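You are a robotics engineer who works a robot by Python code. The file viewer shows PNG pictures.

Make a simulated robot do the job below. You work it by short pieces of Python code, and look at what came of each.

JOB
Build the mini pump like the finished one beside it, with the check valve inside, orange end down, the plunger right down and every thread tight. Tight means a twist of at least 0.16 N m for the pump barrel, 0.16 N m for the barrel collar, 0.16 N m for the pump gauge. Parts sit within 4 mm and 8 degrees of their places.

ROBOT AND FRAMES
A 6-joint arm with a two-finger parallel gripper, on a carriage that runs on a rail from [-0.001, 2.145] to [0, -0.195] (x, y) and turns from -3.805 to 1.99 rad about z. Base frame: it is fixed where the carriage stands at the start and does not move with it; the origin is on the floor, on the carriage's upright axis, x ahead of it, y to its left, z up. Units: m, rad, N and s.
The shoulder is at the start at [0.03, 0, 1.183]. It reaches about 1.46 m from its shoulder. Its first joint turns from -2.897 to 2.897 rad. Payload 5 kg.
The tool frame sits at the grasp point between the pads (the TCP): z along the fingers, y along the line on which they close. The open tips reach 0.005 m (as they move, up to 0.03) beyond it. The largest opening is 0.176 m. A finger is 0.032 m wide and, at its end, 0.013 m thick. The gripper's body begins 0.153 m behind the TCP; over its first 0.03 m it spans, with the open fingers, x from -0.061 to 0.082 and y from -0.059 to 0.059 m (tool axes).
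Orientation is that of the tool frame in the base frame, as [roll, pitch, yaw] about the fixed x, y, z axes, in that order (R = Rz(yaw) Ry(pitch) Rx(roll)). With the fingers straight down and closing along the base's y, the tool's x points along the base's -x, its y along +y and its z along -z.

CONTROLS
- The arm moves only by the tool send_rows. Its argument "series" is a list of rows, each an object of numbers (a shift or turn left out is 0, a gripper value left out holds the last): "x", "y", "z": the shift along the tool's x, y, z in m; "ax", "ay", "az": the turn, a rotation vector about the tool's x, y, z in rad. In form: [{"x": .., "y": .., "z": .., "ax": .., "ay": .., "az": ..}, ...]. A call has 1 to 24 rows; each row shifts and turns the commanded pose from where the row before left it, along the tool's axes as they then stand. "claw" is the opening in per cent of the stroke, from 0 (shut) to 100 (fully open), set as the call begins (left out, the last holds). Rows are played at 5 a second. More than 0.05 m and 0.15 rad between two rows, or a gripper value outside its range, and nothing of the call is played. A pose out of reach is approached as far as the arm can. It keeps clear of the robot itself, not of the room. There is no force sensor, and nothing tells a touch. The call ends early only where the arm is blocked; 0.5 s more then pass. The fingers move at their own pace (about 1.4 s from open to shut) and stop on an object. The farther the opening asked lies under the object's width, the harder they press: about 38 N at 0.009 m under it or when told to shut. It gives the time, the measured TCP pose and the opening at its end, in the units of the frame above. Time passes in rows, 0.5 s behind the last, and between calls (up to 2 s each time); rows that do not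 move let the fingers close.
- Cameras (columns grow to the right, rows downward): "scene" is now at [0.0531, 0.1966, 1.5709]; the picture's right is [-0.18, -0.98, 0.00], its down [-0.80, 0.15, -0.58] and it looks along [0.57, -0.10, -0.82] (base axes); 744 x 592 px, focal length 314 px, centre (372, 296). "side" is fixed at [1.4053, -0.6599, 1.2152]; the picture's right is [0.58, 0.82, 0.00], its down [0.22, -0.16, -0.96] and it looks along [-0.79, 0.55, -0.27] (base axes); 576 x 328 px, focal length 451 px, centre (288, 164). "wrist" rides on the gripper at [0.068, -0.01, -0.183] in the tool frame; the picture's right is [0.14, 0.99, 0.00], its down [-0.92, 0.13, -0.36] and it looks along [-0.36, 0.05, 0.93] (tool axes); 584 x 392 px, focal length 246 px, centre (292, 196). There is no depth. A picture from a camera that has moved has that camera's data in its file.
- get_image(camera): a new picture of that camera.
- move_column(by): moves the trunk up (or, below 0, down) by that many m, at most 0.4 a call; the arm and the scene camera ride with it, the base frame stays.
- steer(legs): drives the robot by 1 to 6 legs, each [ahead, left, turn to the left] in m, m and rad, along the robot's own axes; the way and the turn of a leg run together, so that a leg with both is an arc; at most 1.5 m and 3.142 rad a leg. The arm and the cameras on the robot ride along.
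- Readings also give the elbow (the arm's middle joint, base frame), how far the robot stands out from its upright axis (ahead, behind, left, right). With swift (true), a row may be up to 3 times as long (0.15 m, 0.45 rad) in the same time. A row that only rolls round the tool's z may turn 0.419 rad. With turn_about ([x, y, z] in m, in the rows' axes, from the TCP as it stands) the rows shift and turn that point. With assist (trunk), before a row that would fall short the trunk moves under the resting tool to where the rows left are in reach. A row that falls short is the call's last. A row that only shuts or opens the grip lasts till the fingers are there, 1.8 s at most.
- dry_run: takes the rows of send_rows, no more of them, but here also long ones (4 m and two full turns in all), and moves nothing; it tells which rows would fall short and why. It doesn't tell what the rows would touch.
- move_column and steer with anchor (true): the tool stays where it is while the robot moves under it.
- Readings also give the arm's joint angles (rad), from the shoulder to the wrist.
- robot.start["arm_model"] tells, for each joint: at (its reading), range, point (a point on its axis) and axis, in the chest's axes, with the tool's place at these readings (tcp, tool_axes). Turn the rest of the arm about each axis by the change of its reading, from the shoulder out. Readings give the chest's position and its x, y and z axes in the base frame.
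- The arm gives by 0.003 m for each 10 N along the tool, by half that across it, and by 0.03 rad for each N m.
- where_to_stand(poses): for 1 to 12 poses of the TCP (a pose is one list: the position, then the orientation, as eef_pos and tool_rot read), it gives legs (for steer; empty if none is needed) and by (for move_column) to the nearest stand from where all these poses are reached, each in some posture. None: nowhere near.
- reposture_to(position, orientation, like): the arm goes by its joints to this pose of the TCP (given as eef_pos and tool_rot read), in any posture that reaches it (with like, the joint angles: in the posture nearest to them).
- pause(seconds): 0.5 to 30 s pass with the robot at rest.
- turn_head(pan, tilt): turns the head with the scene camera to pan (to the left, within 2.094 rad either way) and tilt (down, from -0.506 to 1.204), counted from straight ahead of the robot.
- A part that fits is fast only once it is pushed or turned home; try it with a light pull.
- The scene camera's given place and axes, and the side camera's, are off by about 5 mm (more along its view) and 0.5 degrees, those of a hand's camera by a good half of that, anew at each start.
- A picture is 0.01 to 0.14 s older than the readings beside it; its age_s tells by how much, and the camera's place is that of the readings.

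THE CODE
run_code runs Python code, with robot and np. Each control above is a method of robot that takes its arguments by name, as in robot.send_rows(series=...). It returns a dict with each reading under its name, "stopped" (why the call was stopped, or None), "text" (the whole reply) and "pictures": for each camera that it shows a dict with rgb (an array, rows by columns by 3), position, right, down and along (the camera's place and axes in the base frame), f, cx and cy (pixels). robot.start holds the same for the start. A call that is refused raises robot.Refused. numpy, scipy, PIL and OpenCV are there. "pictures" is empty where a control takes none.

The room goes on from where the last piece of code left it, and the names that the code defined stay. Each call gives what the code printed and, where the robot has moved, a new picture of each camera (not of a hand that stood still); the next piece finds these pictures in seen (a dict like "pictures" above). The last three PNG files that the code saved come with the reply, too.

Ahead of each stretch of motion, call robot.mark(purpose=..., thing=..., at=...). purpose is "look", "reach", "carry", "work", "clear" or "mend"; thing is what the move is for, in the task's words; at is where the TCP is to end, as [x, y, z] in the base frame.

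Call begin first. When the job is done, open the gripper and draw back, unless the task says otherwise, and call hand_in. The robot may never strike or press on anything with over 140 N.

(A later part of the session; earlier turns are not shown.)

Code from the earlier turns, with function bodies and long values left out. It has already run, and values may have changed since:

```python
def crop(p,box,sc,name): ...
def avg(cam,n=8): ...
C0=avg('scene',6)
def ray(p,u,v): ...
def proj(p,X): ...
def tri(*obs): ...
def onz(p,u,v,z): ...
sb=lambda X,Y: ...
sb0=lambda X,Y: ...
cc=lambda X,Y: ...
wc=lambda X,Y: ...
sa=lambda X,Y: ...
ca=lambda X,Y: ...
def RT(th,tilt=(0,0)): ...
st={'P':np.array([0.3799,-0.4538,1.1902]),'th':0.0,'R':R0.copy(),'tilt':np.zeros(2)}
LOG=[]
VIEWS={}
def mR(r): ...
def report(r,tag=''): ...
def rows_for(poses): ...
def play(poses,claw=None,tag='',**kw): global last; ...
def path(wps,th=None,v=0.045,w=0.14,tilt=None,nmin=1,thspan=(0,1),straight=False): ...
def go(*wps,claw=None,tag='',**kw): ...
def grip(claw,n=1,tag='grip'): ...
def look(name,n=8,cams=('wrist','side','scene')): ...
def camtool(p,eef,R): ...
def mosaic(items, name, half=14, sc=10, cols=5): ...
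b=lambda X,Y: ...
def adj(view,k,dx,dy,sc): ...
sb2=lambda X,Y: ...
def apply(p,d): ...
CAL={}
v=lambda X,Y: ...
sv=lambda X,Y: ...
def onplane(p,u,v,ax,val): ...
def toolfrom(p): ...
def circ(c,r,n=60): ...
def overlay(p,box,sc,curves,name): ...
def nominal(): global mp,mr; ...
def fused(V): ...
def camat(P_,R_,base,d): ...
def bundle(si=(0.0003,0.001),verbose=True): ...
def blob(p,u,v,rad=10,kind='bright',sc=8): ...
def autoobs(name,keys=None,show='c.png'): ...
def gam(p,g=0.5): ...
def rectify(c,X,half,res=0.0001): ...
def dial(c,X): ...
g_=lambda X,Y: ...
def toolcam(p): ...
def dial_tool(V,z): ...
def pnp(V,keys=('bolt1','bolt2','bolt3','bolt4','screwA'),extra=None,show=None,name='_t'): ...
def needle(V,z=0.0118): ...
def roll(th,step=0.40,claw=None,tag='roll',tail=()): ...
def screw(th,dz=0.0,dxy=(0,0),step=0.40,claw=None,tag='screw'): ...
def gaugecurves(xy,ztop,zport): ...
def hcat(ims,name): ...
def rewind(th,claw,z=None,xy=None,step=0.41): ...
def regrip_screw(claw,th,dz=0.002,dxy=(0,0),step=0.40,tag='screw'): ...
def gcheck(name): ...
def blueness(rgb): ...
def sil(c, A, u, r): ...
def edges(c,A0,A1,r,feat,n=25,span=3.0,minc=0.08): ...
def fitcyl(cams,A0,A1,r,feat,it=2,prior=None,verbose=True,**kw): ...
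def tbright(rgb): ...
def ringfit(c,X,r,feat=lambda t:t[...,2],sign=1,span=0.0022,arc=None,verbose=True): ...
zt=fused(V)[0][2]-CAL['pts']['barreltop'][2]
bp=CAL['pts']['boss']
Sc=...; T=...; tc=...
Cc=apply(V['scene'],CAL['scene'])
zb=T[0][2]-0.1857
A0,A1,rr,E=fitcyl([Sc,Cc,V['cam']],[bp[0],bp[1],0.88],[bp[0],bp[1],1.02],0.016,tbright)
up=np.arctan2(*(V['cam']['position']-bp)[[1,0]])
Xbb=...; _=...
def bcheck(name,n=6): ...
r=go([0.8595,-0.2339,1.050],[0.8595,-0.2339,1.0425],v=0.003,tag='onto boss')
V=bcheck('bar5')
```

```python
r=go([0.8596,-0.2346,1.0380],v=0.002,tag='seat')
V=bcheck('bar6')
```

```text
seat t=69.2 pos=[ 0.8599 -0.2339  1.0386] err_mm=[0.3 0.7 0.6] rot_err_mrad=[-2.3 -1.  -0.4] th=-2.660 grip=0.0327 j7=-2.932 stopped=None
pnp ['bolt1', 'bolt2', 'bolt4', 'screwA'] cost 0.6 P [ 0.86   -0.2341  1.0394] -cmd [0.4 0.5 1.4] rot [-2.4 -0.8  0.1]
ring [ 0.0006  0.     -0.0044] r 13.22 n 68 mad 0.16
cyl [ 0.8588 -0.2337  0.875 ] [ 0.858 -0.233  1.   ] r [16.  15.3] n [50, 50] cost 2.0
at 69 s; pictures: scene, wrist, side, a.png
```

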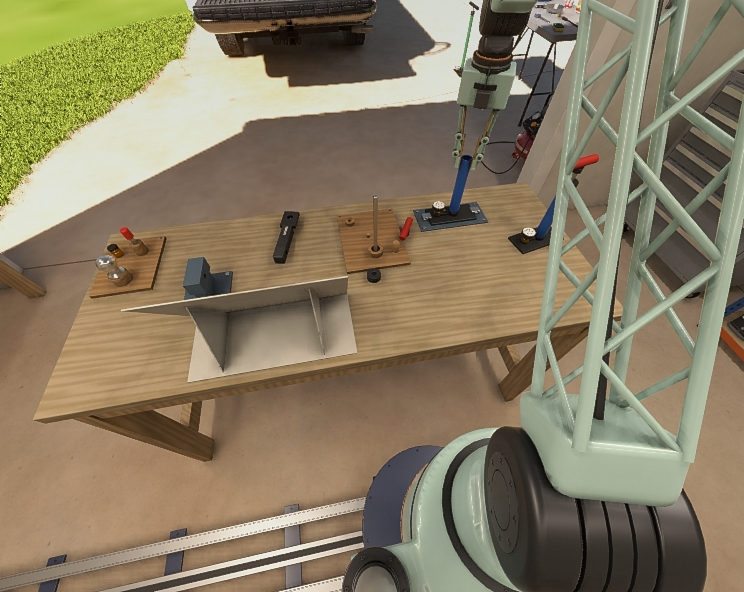

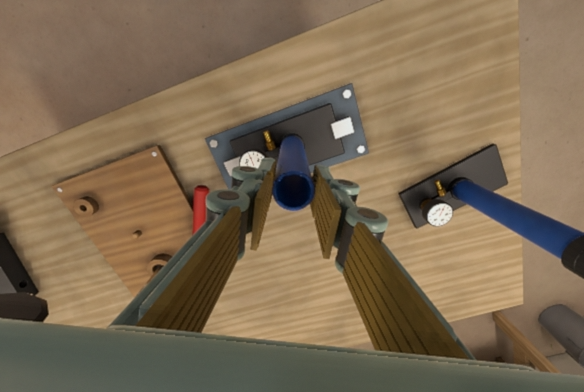

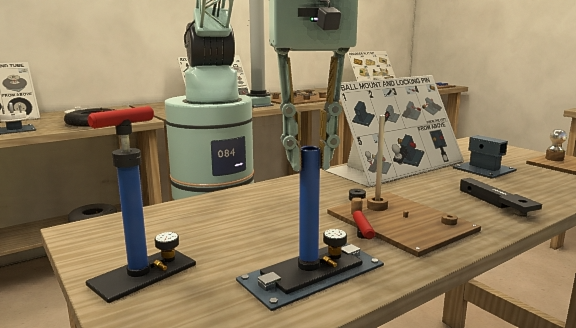

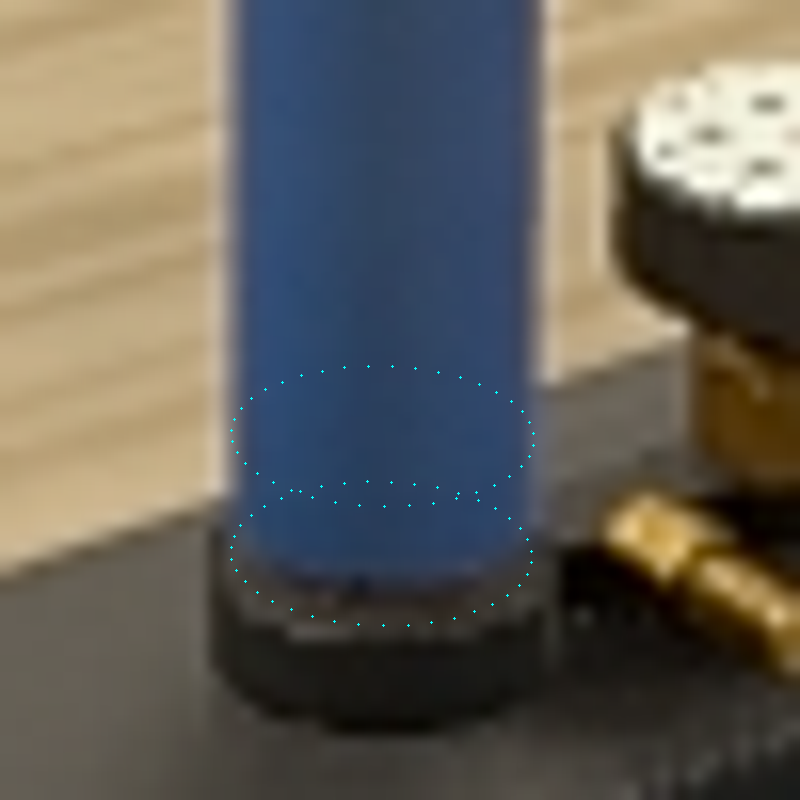

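```python
robot.mark(purpose='work',thing='pump barrel',at=[0.8595,-0.2343,1.035])
r=screw(3.21,dz=0.0016)
V=bcheck('bar7')
def botedge(V):
    F=tbright(V['side']['rgb'])[255:268,306:312].mean(1);print(np.round(F*255).astype(int))
for k in ('bar5','bar6','bar7'):botedge(VIEWS[k])
```

```text
screw t=73.7 pos=[ 0.8596 -0.2333  1.0387] err_mm=[0.  1.3 2.3] rot_err_mrad=[-2.5  2.2  0.4] th=3.210 grip=0.0327 j7=2.939 stopped=None
pnp ['bolt1', 'bolt2', 'bolt3', 'bolt4', 'screwA'] cost 0.8 P [ 0.8598 -0.2338  1.0382] -cmd [0.2 0.8 1.8] rot [-4.2  1.4  1.5]
ring [ 0.0005  0.0003 -0.0044] r 13.21 n 72 mad 0.17
cyl [ 0.8587 -0.2337  0.875 ] [ 0.8604 -0.2345  1.    ] r [16.  15.3] n [50, 50] cost 4.7
[ 40  40  37  25  -4 -36 -49 -38 -20  -9  -5  -3  -3]
[ 47  47  45  45  42  32  12  -6 -10  -7  -5  -3  -3]
[50 50 49 49 48 45 33 13 -1 -6 -4 -3 -3]
at 74 s; pictures: scene, wrist, side, a.png
```

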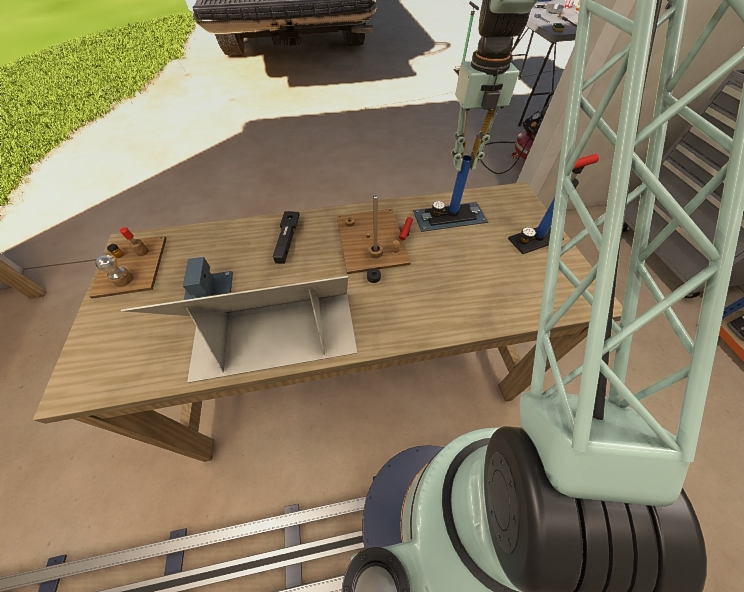

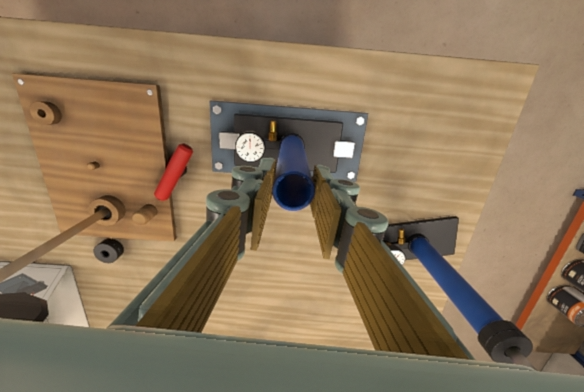

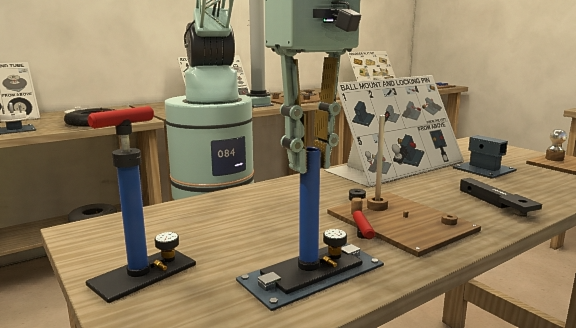

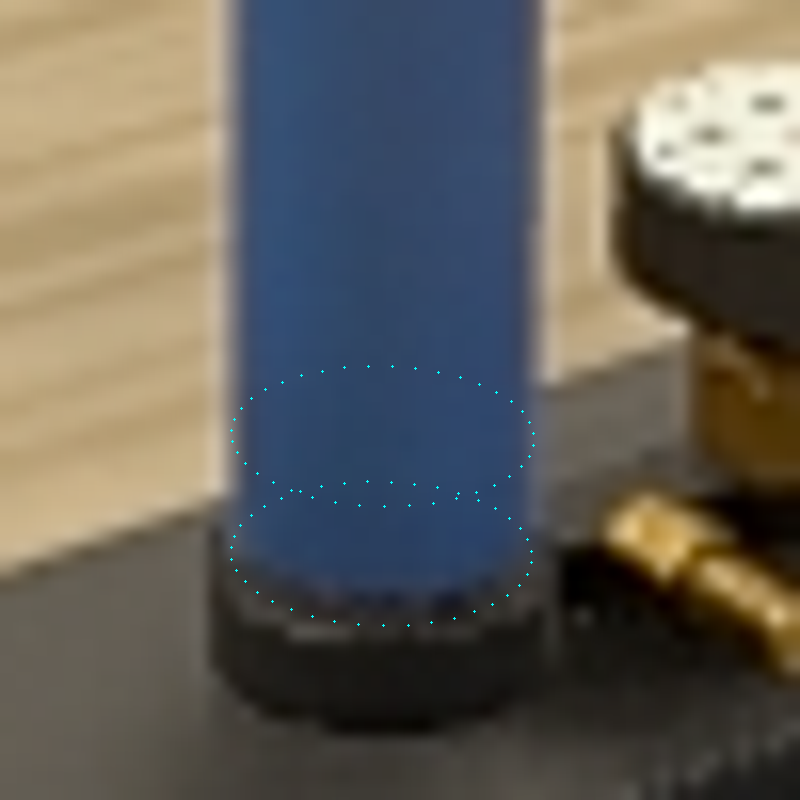

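```python
r=rewind(-2.66,25,z=1.0380,xy=[0.8595,-0.2345])
V=bcheck('bar8',n=4)
r=regrip_screw(14,3.21,dz=0.002)
V=bcheck('bar9',n=4);botedge(V)
```

```text
rewind t=78.6 pos=[ 0.859  -0.2339  1.0375] err_mm=[-0.5  0.6 -0.5] rot_err_mrad=[-0.5  2.5  7.6] th=-2.660 grip=0.0446 j7=-2.937 stopped=None
pnp ['bolt1', 'bolt2', 'bolt4', 'screwA'] cost 1.1 P [ 0.8595 -0.2337  1.038 ] -cmd [-0.   0.8  0. ] rot [-1.   3.1  7.3]
ring [ 0.0015  0.0006 -0.0044] r 13.17 n 70 mad 0.12
cyl [ 0.8592 -0.2341  0.875 ] [ 0.8573 -0.2323  1.    ] r [16.  15.3] n [50, 50] cost 2.3
screw t=83.6 pos=[ 0.8596 -0.2348  1.037 ] err_mm=[ 0.1 -0.3  1. ] rot_err_mrad=[-3.3  4.2 -3.6] th=3.210 grip=0.0328 j7=2.943 stopped=None
pnp ['bolt1', 'bolt2', 'bolt3', 'bolt4', 'screwA'] cost 1.2 P [ 0.8593 -0.234   1.0369] -cmd [-0.2  0.5  0.9] rot [-3.   4.7 -2.2]
ring [ 0.0014  0.0005 -0.0044] r 13.41 n 70 mad 0.15
cyl [ 0.859  -0.2339  0.875 ] [ 0.8608 -0.2349  1.    ] r [15.9 15.3] n [50, 50] cost 5.9
[47 46 46 46 46 45 41 29 10 -2 -4 -4 -3]
at 84 s; pictures: scene, wrist, side, a.png
```

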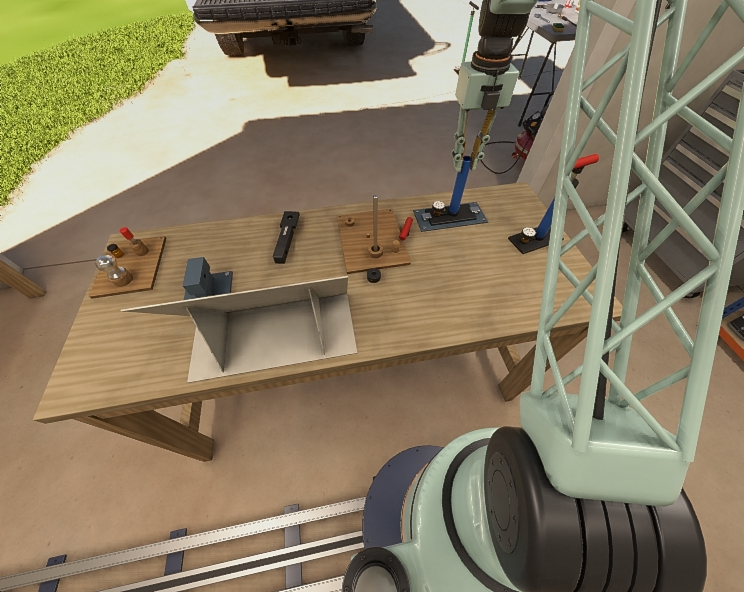

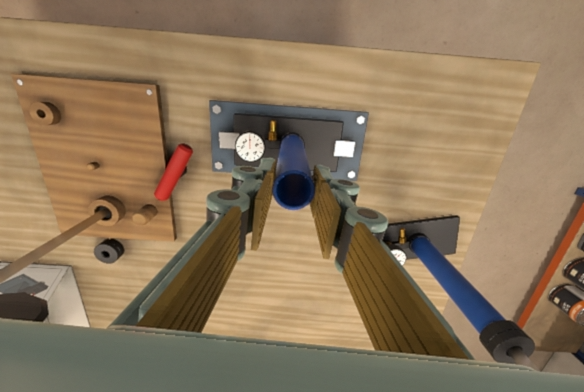

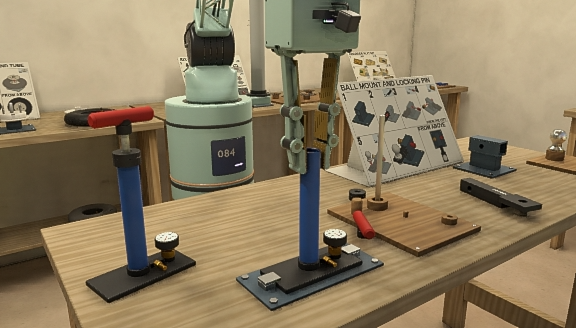

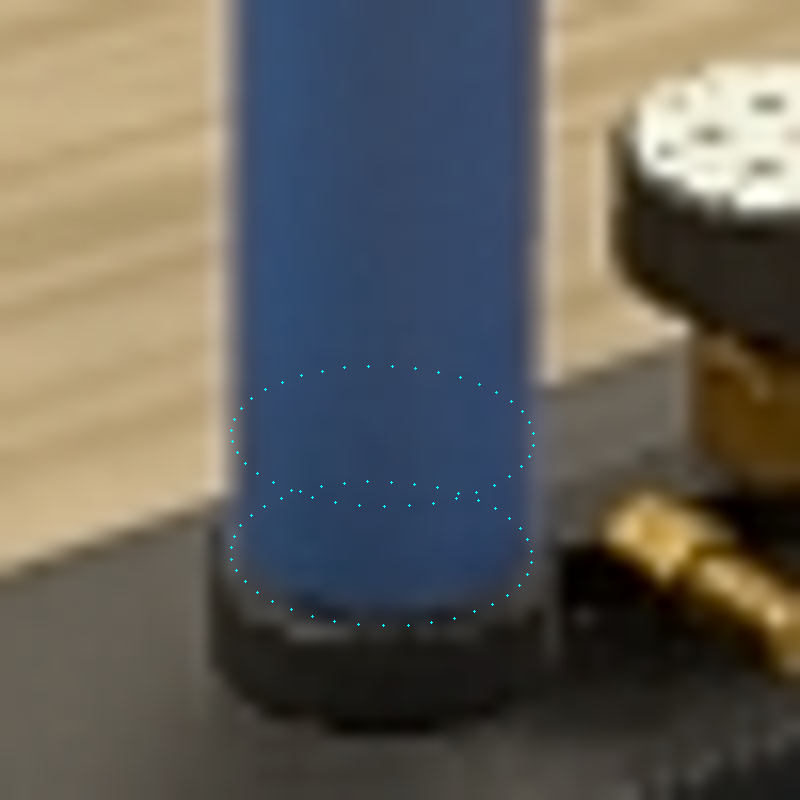

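```python
r=rewind(-2.66,25,z=1.0360,xy=[0.8595,-0.2345])
r=regrip_screw(14,1.0,dz=0.0018)
V=bcheck('bar10',n=4);botedge(V)
if LOG[-1][5][2]<0.008:
    r=screw(3.21)
    V=bcheck('bar11',n=4);botedge(V)
```

```text
rewind t=88.3 pos=[ 0.8591 -0.2328  1.0352] err_mm=[-0.4  1.7 -0.8] rot_err_mrad=[-0.9  3.9  1.6] th=-2.660 grip=0.0438 j7=-2.936 stopped=None
screw t=91.6 pos=[ 0.8602 -0.2348  1.035 ] err_mm=[ 0.7 -0.3  0.8] rot_err_mrad=[-2.5 -3.5 -8.6] th=1.000 grip=0.0323 j7=0.737 stopped=None
pnp ['bolt1', 'bolt2', 'bolt3', 'bolt4', 'screwA'] cost 10.3 P [ 0.8604 -0.2352  1.0342] -cmd [ 0.9 -0.7  0. ] rot [-3.7 -5.1 -7.6]
ring [ 0.0013  0.0002 -0.0044] r 13.51 n 72 mad 0.12
cyl [ 0.859  -0.2339  0.875 ] [ 0.857 -0.232  1.   ] r [16.  15.3] n [50, 50] cost 9.1
[43 43 42 43 42 42 41 32 16  2 -4 -4 -4]
screw t=93.4 pos=[ 0.8598 -0.2346  1.0339] err_mm=[ 0.3 -0.1 -0.3] rot_err_mrad=[-3.1  7.2 -2.6] th=3.210 grip=0.0323 j7=2.943 stopped=None
pnp ['bolt1', 'bolt2', 'bolt3', 'bolt4', 'screwA'] cost 0.8 P [ 0.8591 -0.234   1.0338] -cmd [-0.4  0.5 -0.4] rot [-2.8  7.2 -2.7]
ring [ 0.001   0.0005 -0.0044] r 13.47 n 72 mad 0.16
cyl [ 0.8588 -0.2337  0.875 ] [ 0.8611 -0.2351  1.    ] r [15.9 15.3] n [50, 50] cost 8.4
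[46 46 45 44 44 42 40 34 18  4 -4 -5 -4]
at 93 s; pictures: scene, wrist, side, a.png
```

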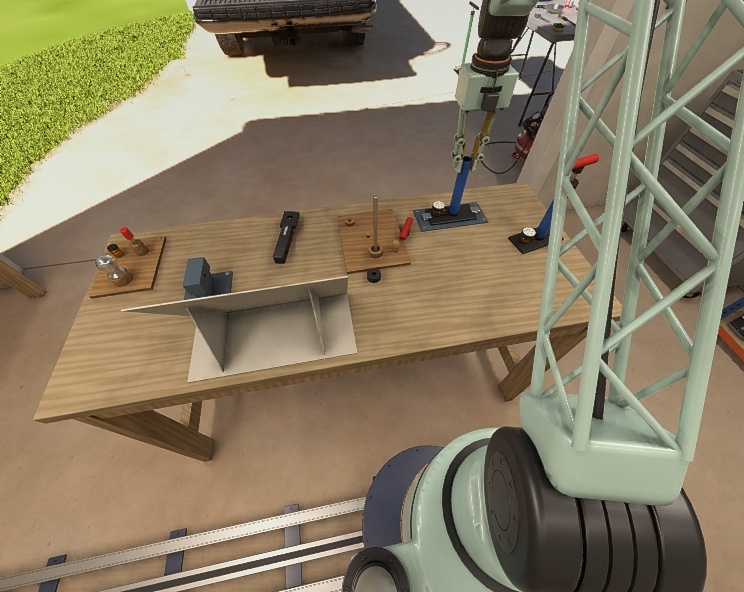

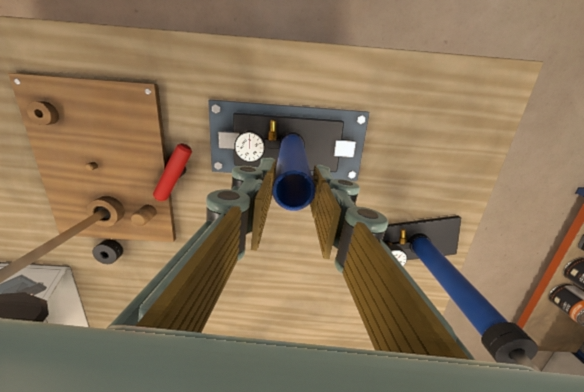

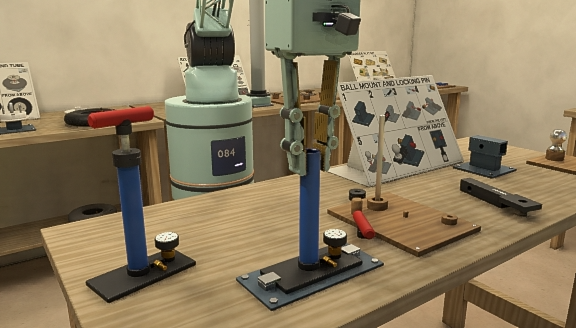

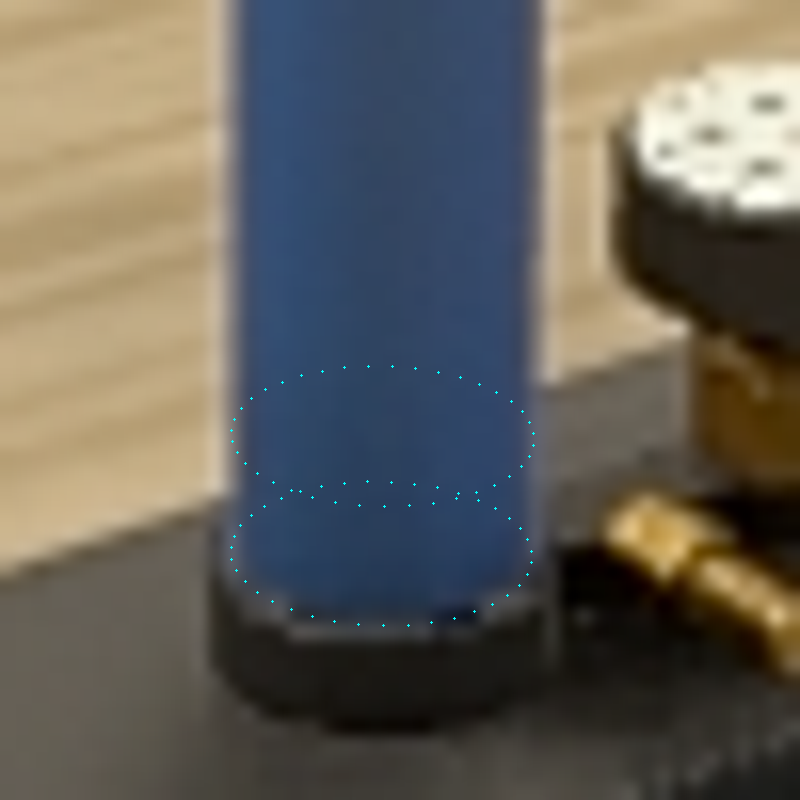

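```python
r=rewind(-0.4,25,z=1.0350,xy=[0.8595,-0.2345])
P=st['P']-[0,0,0.001];tl=st['tilt']
r=play([(st['P'].copy(),-0.4,tl),(P,-0.26,tl)]+[(P,t,tl) for t in (0.1,0.45,0.7,0.85,0.97,1.07,1.15)],claw=13,tag='tighten')
V=bcheck('bar12',n=4);botedge(V)
```

```text
rewind t=96.8 pos=[ 0.8573 -0.232   1.0356] err_mm=[-2.2  2.5  0.6] rot_err_mrad=[-0.3 -3.4  3.6] th=-0.400 grip=0.0441 j7=-0.677 stopped=None
tighten t=99.6 pos=[ 0.8598 -0.2341  1.0338] err_mm=[ 0.3  0.4 -0.2] rot_err_mrad=[ 1.6 -1.   8.4] th=1.150 grip=0.0328 j7=0.867 stopped=None
pnp ['bolt3', 'bolt4', 'screwA'] cost 1.6 P [ 0.8594 -0.2332  1.0342] -cmd [-0.1  1.3  0.2] rot [2.8 0.  7.3]
ring [-0.0014  0.     -0.0044] r 13.53 n 72 mad 0.14
cyl [ 0.8586 -0.2336  0.875 ] [ 0.8585 -0.2334  1.    ] r [16.  15.4] n [50, 48] cost 3.3
[43 43 42 41 41 40 38 32 19  5 -3 -5 -4]
at 100 s; pictures: scene, wrist, side, a.png
```

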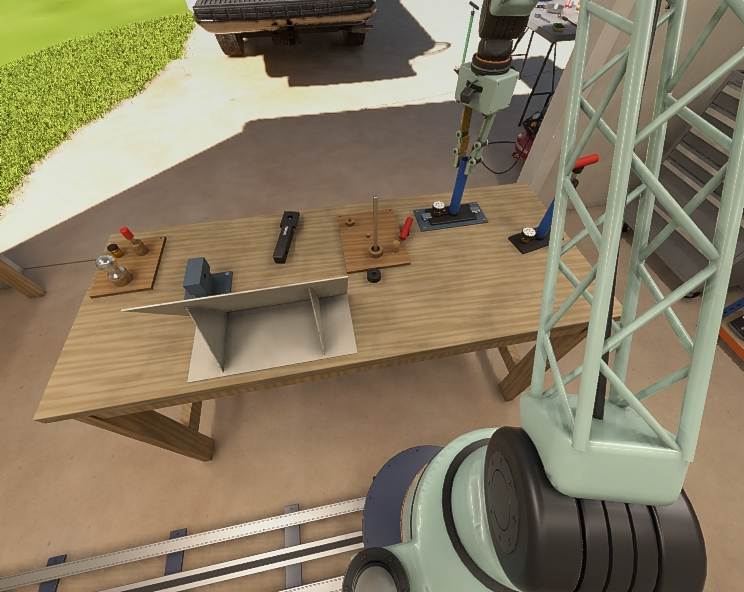

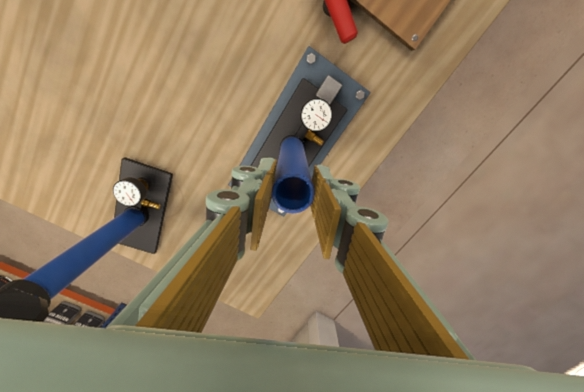

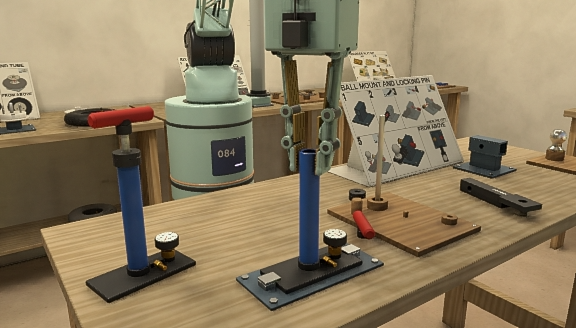

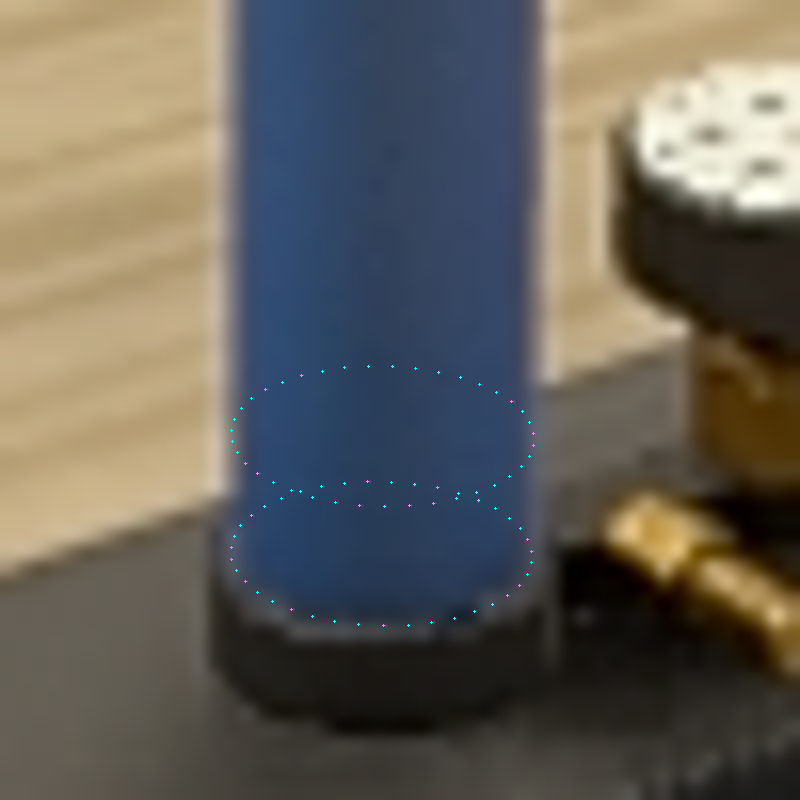

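```python
P=st['P'].copy()
r=play([(P,1.15,tl)]+[(P,t,tl) for t in (1.23,1.31,1.38)],claw=10,tag='tighten')
V=bcheck('bar13',n=10);botedge(V)
hcat([overlay(gam(VIEWS[k]['wrist'],.5),(268,165,318,217),13,[],None) for k in('bar12','bar13')],'b.png')
```

```text
tighten t=100.8 pos=[ 0.8601 -0.2342  1.0338] err_mm=[ 0.6  0.3 -0.2] rot_err_mrad=[ 1.5 -2.3  9.4] th=1.380 grip=0.0328 j7=1.093 stopped=None
pnp ['bolt3', 'bolt4'] cost 1.5 P [ 0.8594 -0.233   1.0341] -cmd [-0.1  1.5  0.1] rot [ 2.5 -1.7 10.3]
ring [-0.0011 -0.     -0.0044] r 13.64 n 70 mad 0.14
cyl [ 0.859  -0.2339  0.875 ] [ 0.8585 -0.2333  1.    ] r [16.1 15.4] n [50, 48] cost 2.1
[46 46 46 46 46 46 45 39 24  7 -3 -4 -4]
at 101 s; pictures: scene, wrist, side, a.png, b.png
```

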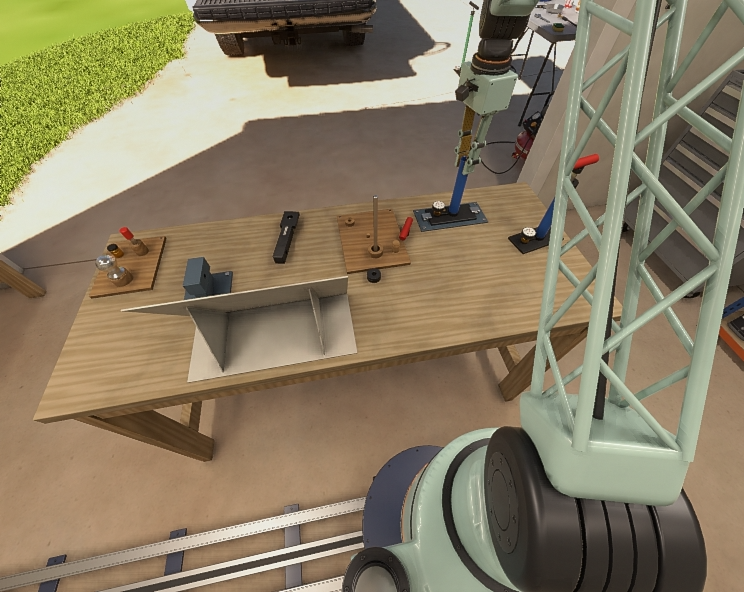

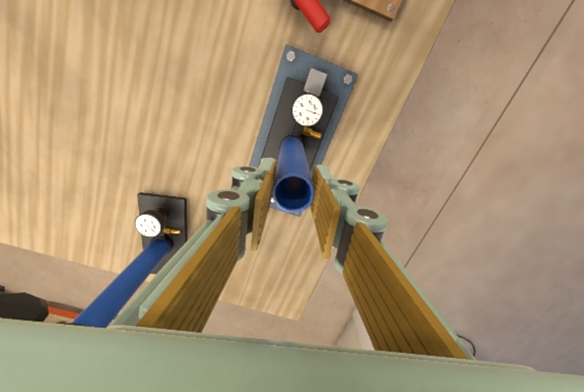

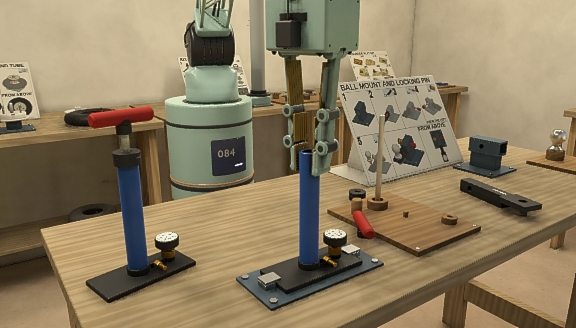

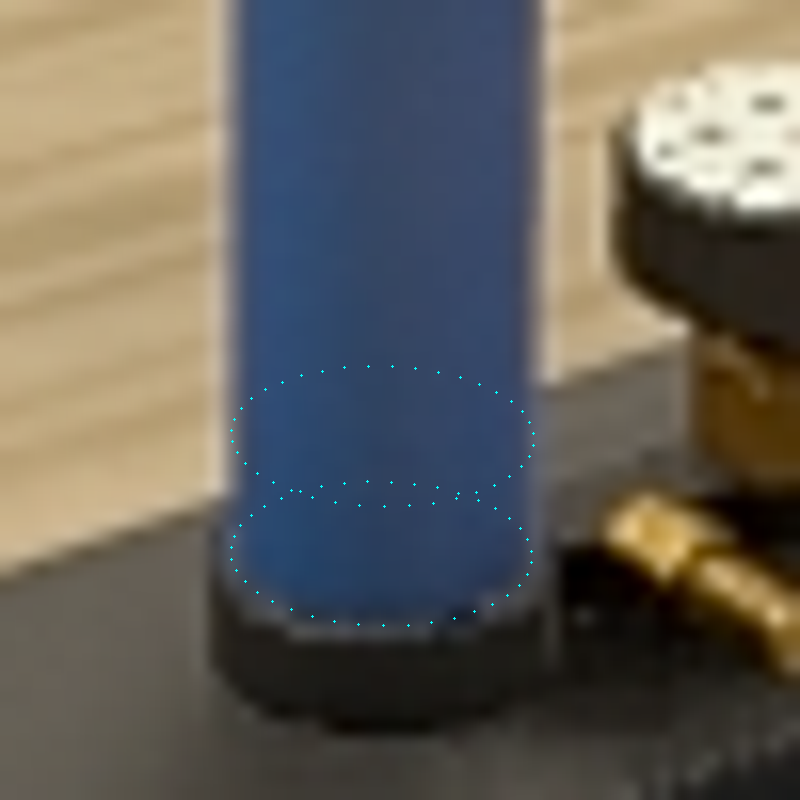

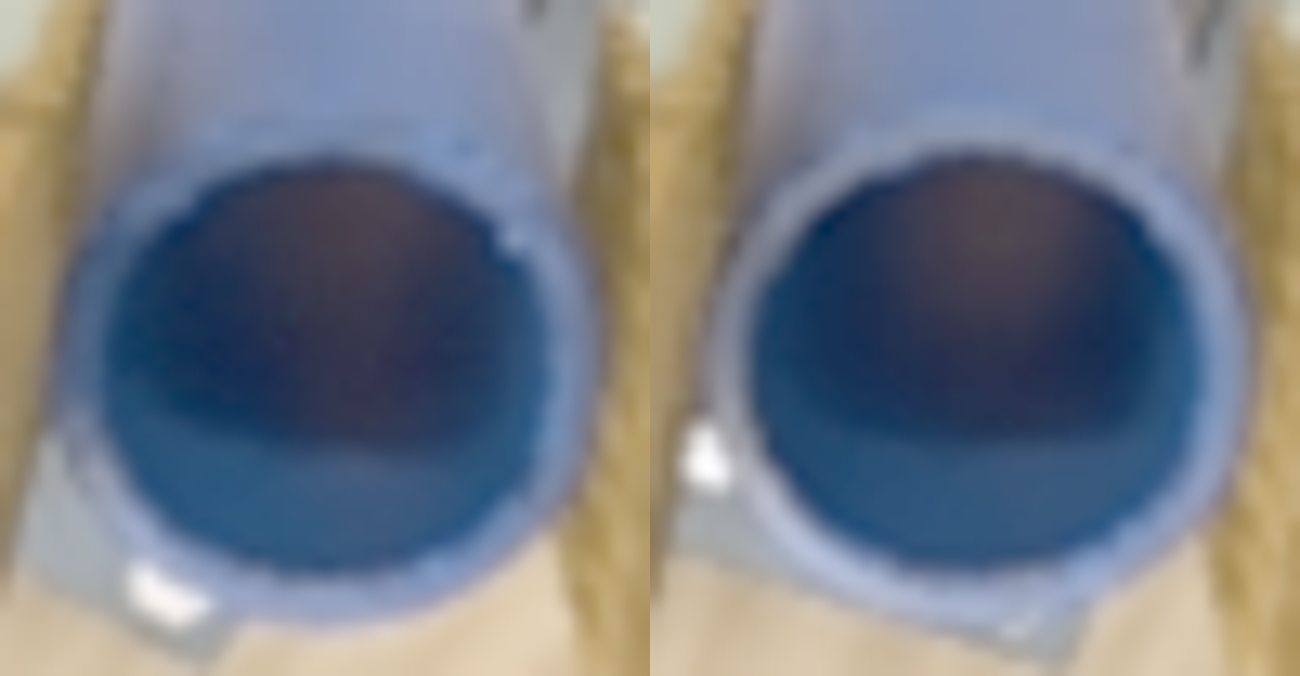

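```python
robot.mark(purpose='clear',thing='pump barrel',at=[0.8595,-0.2345,1.085])
r=grip(23,tag='open')
V=look('bar14',n=6);T=pnp(V)
Xbt,_=ringfit(V['cam'],[bp[0],bp[1],1.039],.0133)
rp=CAL['pts']['rodtop']
robot.mark(purpose='reach',thing='plunger',at=[rp[0],rp[1],1.045])
r=go([0.858,-0.232,1.078],[0.80,-0.10,1.11],[0.735,0.054,1.10],[rp[0],rp[1],1.085],th=0.1,thspan=(0.1,0.95),tag='over rod')
V=look('rod1');T=pnp(V,keys=('screwA','screwB','gholder','bolt3','bolt4'),show='b.png')
hp=CAL['pts']['holder']
overlay(gam(V['cam'],.8),(250,110,340,210),11,[circ(rp,.0055,30),circ(hp,.0135)],'a.png')
```

```text
open t=101.6 pos=[ 0.8601 -0.2343  1.0338] err_mm=[ 0.6  0.2 -0.2] rot_err_mrad=[ 2.1 -0.2 -1.6] th=1.380 grip=0.0409 j7=1.103 stopped=None
pnp ['bolt3', 'bolt4'] cost 1.5 P [ 0.8596 -0.2332  1.0341] -cmd [0.1 1.3 0.1] rot [ 2.7 -1.  -0.8]
ring [ 0.8596 -0.2342  1.039 ] r 13.56 n 64 mad 0.11
over rod t=104.7 pos=[0.7293 0.0662 1.0866] err_mm=[-0.1  0.4  1.6] rot_err_mrad=[-4.  -3.6 -1.6] th=0.100 grip=0.0409 j7=0.202 stopped=None
pnp ['bolt3'] cost 1.2 P [0.7287 0.0658 1.0858] -cmd [-0.7 -0.   0.8] rot [-4.  -3.4 -1.2]
at 105 s; pictures: scene, wrist, side, b.png, a.png
```

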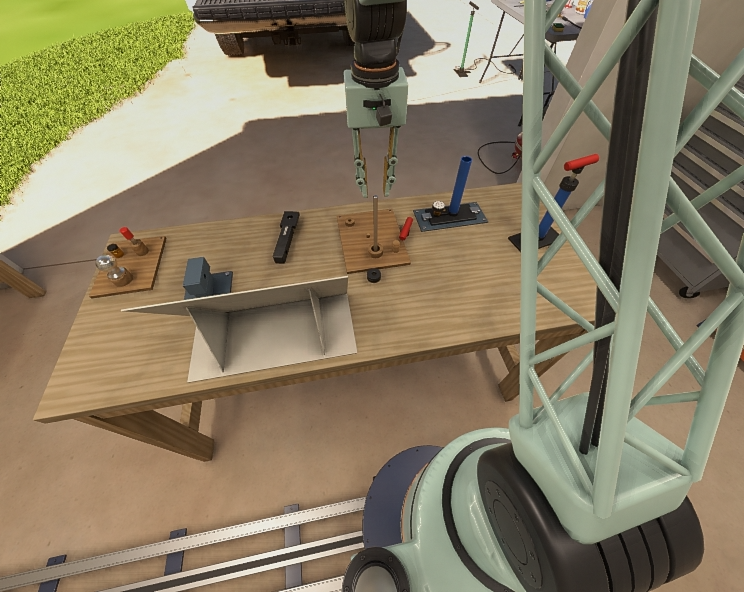

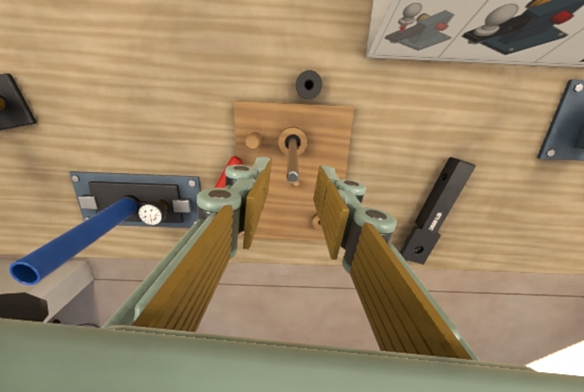

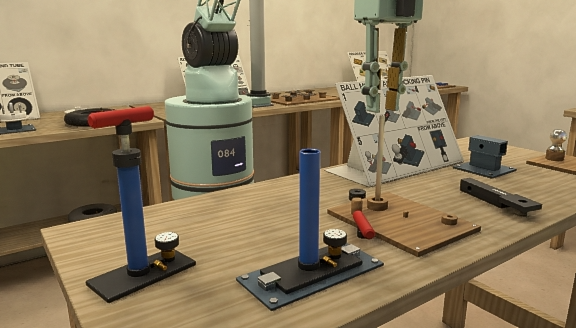

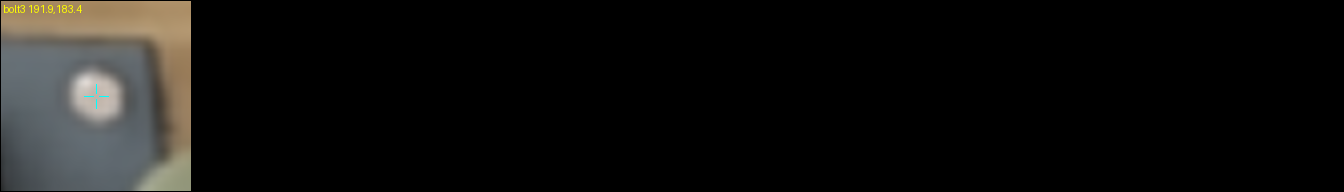

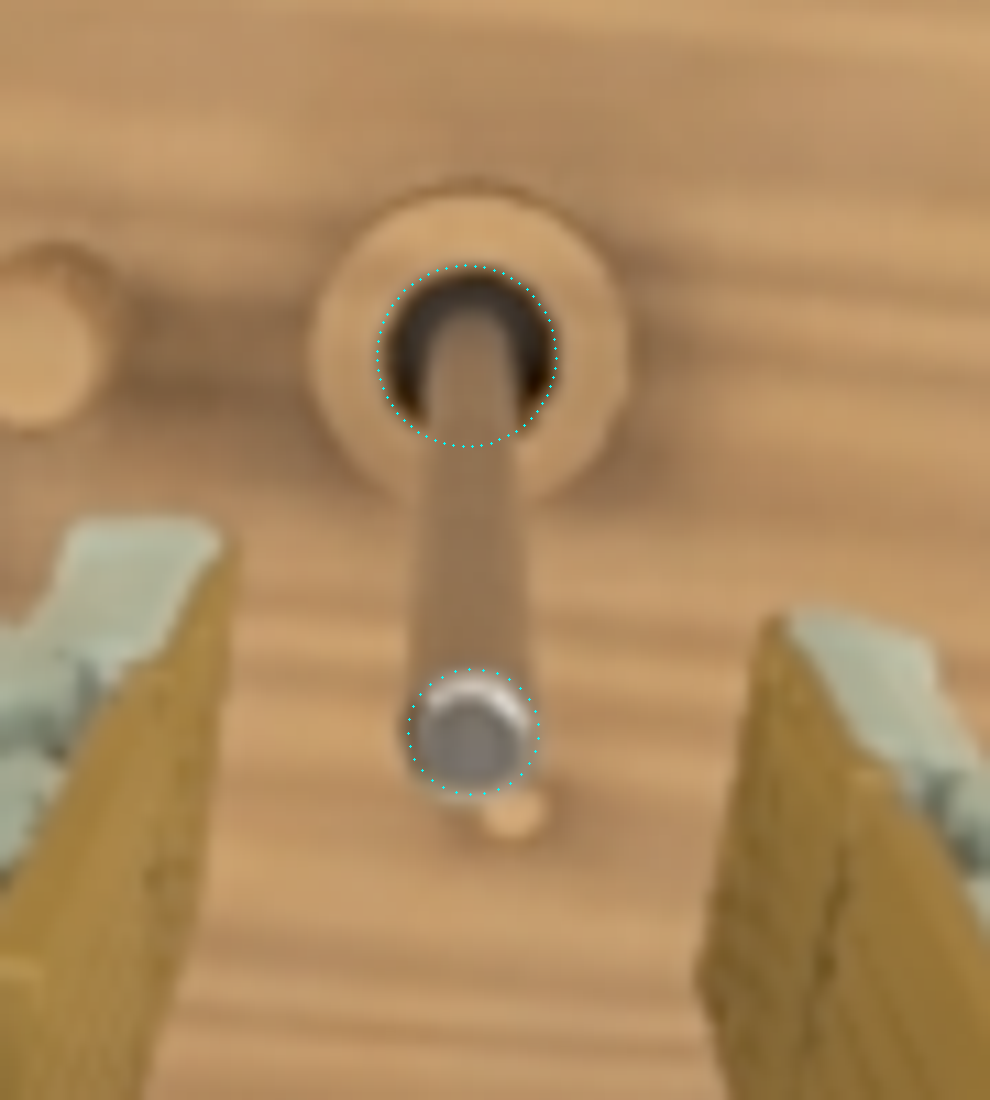

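```python
print(onz(V['cam'],250+470/11,110+738/11,rp[2]))
Xc,_=ringfit(V['cam'],CAL['pts']['collar'],.007,span=.003)
r=go([0.7303,0.0653,1.07],[0.7303,0.0653,1.0435],v=0.015,claw=13,tag='down')
V=look('rod2',n=6);T=pnp(V,keys=('bolt3','bolt1'))
zr=T[0][2]-rp[2];tc=toolcam(V['wrist'])
overlay(tc,(262,160,322,220),15,[circ([0,0,zr],.006,30)],'a.png')
```

```text
[0.7299 0.0655 1.0472]
ring [0.641  0.0877 0.8422] r 7.05 n 72 mad 0.27
down t=105.8 pos=[0.7301 0.0664 1.0443] err_mm=[-0.2  1.1  0.8] rot_err_mrad=[-3.9 -2.6 -1.6] th=0.100 grip=0.0228 j7=0.202 stopped=None
pnp ['bolt3', 'bolt1'] cost 0.7 P [0.7301 0.0664 1.0433] -cmd [-0.2  1.1 -0.2] rot [-3.5 -2.6 -0.9]
at 106 s; pictures: scene, wrist, side, a.png
```

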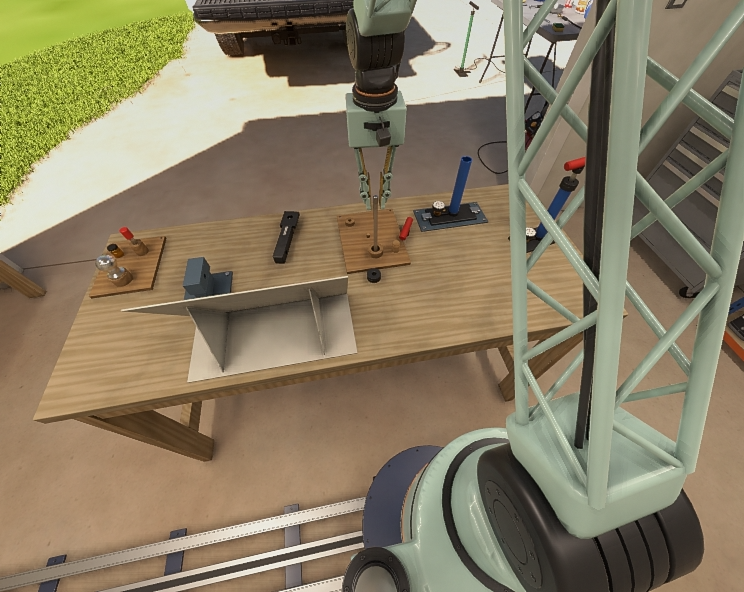

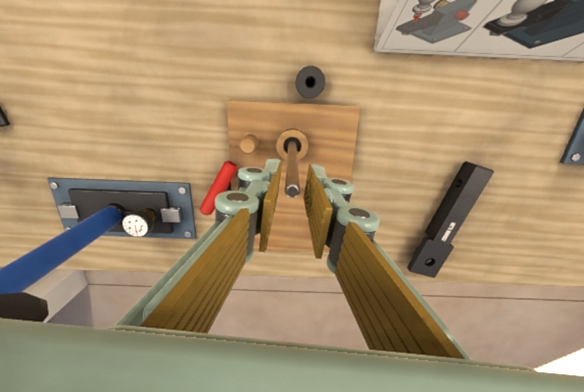

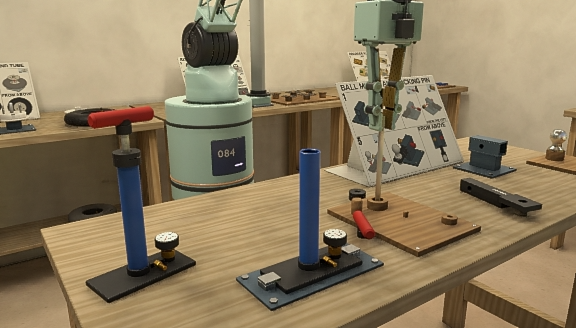

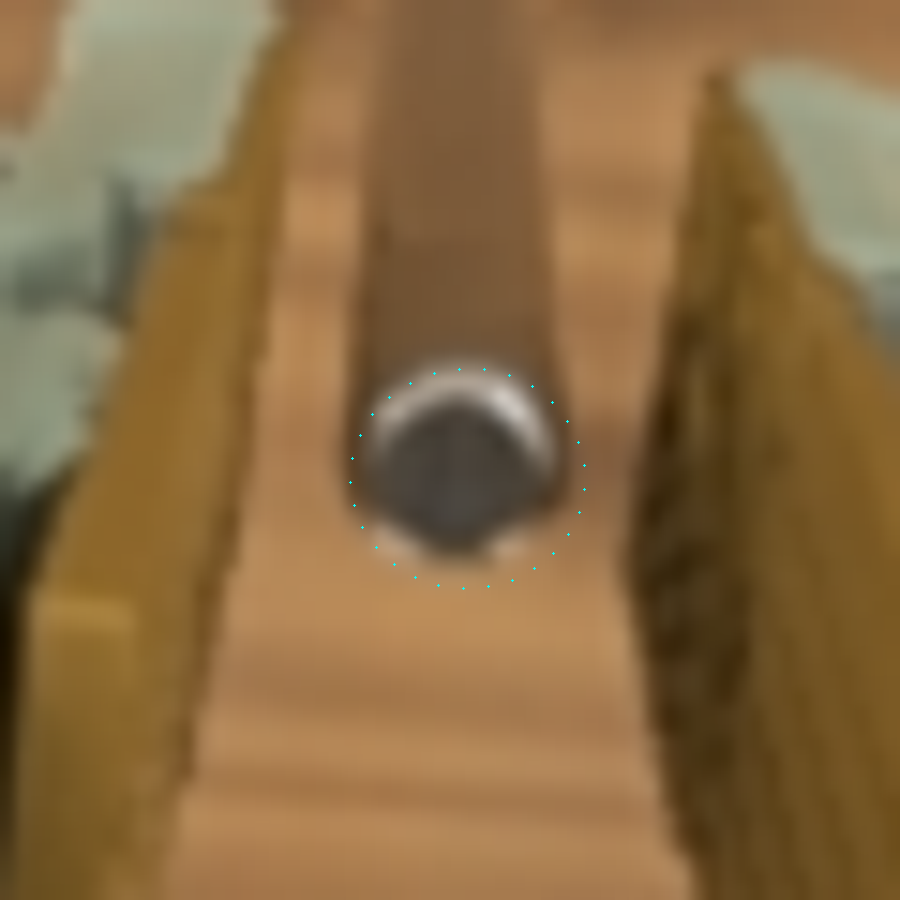

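```python
r=go([0.7302,0.0649,1.0435],claw=2,nmin=2,tag='close')
if 0.009<last['grip_width']<0.015:
    robot.mark(purpose='carry',thing='plunger',at=[0.8596,-0.2342,1.09])
    r=go([0.7302,0.0649,1.08],[0.735,0.055,1.125],[0.79,-0.08,1.255],[0.853,-0.222,1.285],[0.8596,-0.2342,1.256],th=-0.96,thspan=(0.2,0.9),v=0.04,tag='over barrel')
    V=look('rod3',n=10);T=pnp(V,show='c.png')
    Sc=apply(V['side'],CAL['side'])
    overlay(gam(Sc,.8),(285,115,335,165),18,[circ(Xbt,.016,40),circ(Xbt,.0135,40)],'a.png')
    overlay(gam(V['cam'],.7),(262,110,322,200),12,[circ(Xbt,.016,40),circ(Xbt,.0135,40)],'b.png')
```

```text
close t=106.9 pos=[0.7299 0.0661 1.0445] err_mm=[-0.3  1.2  1. ] rot_err_mrad=[-5.9 -2.4 -1.6] th=0.100 grip=0.0121 j7=0.204 stopped=None
over barrel t=110.2 pos=[ 0.8602 -0.2317  1.2543] err_mm=[ 0.6  2.5 -1.7] rot_err_mrad=[ 0.7  2.7 -1.4] th=-0.960 grip=0.0121 j7=-1.23 stopped=None
pnp ['bolt1', 'bolt2', 'bolt3'] cost 1.2 P [ 0.8605 -0.2322  1.2542] -cmd [ 0.9  2.  -1.8] rot [ 1.2  1.5 -2. ]
at 110 s; pictures: scene, wrist, side, c.png, a.png, b.png
```

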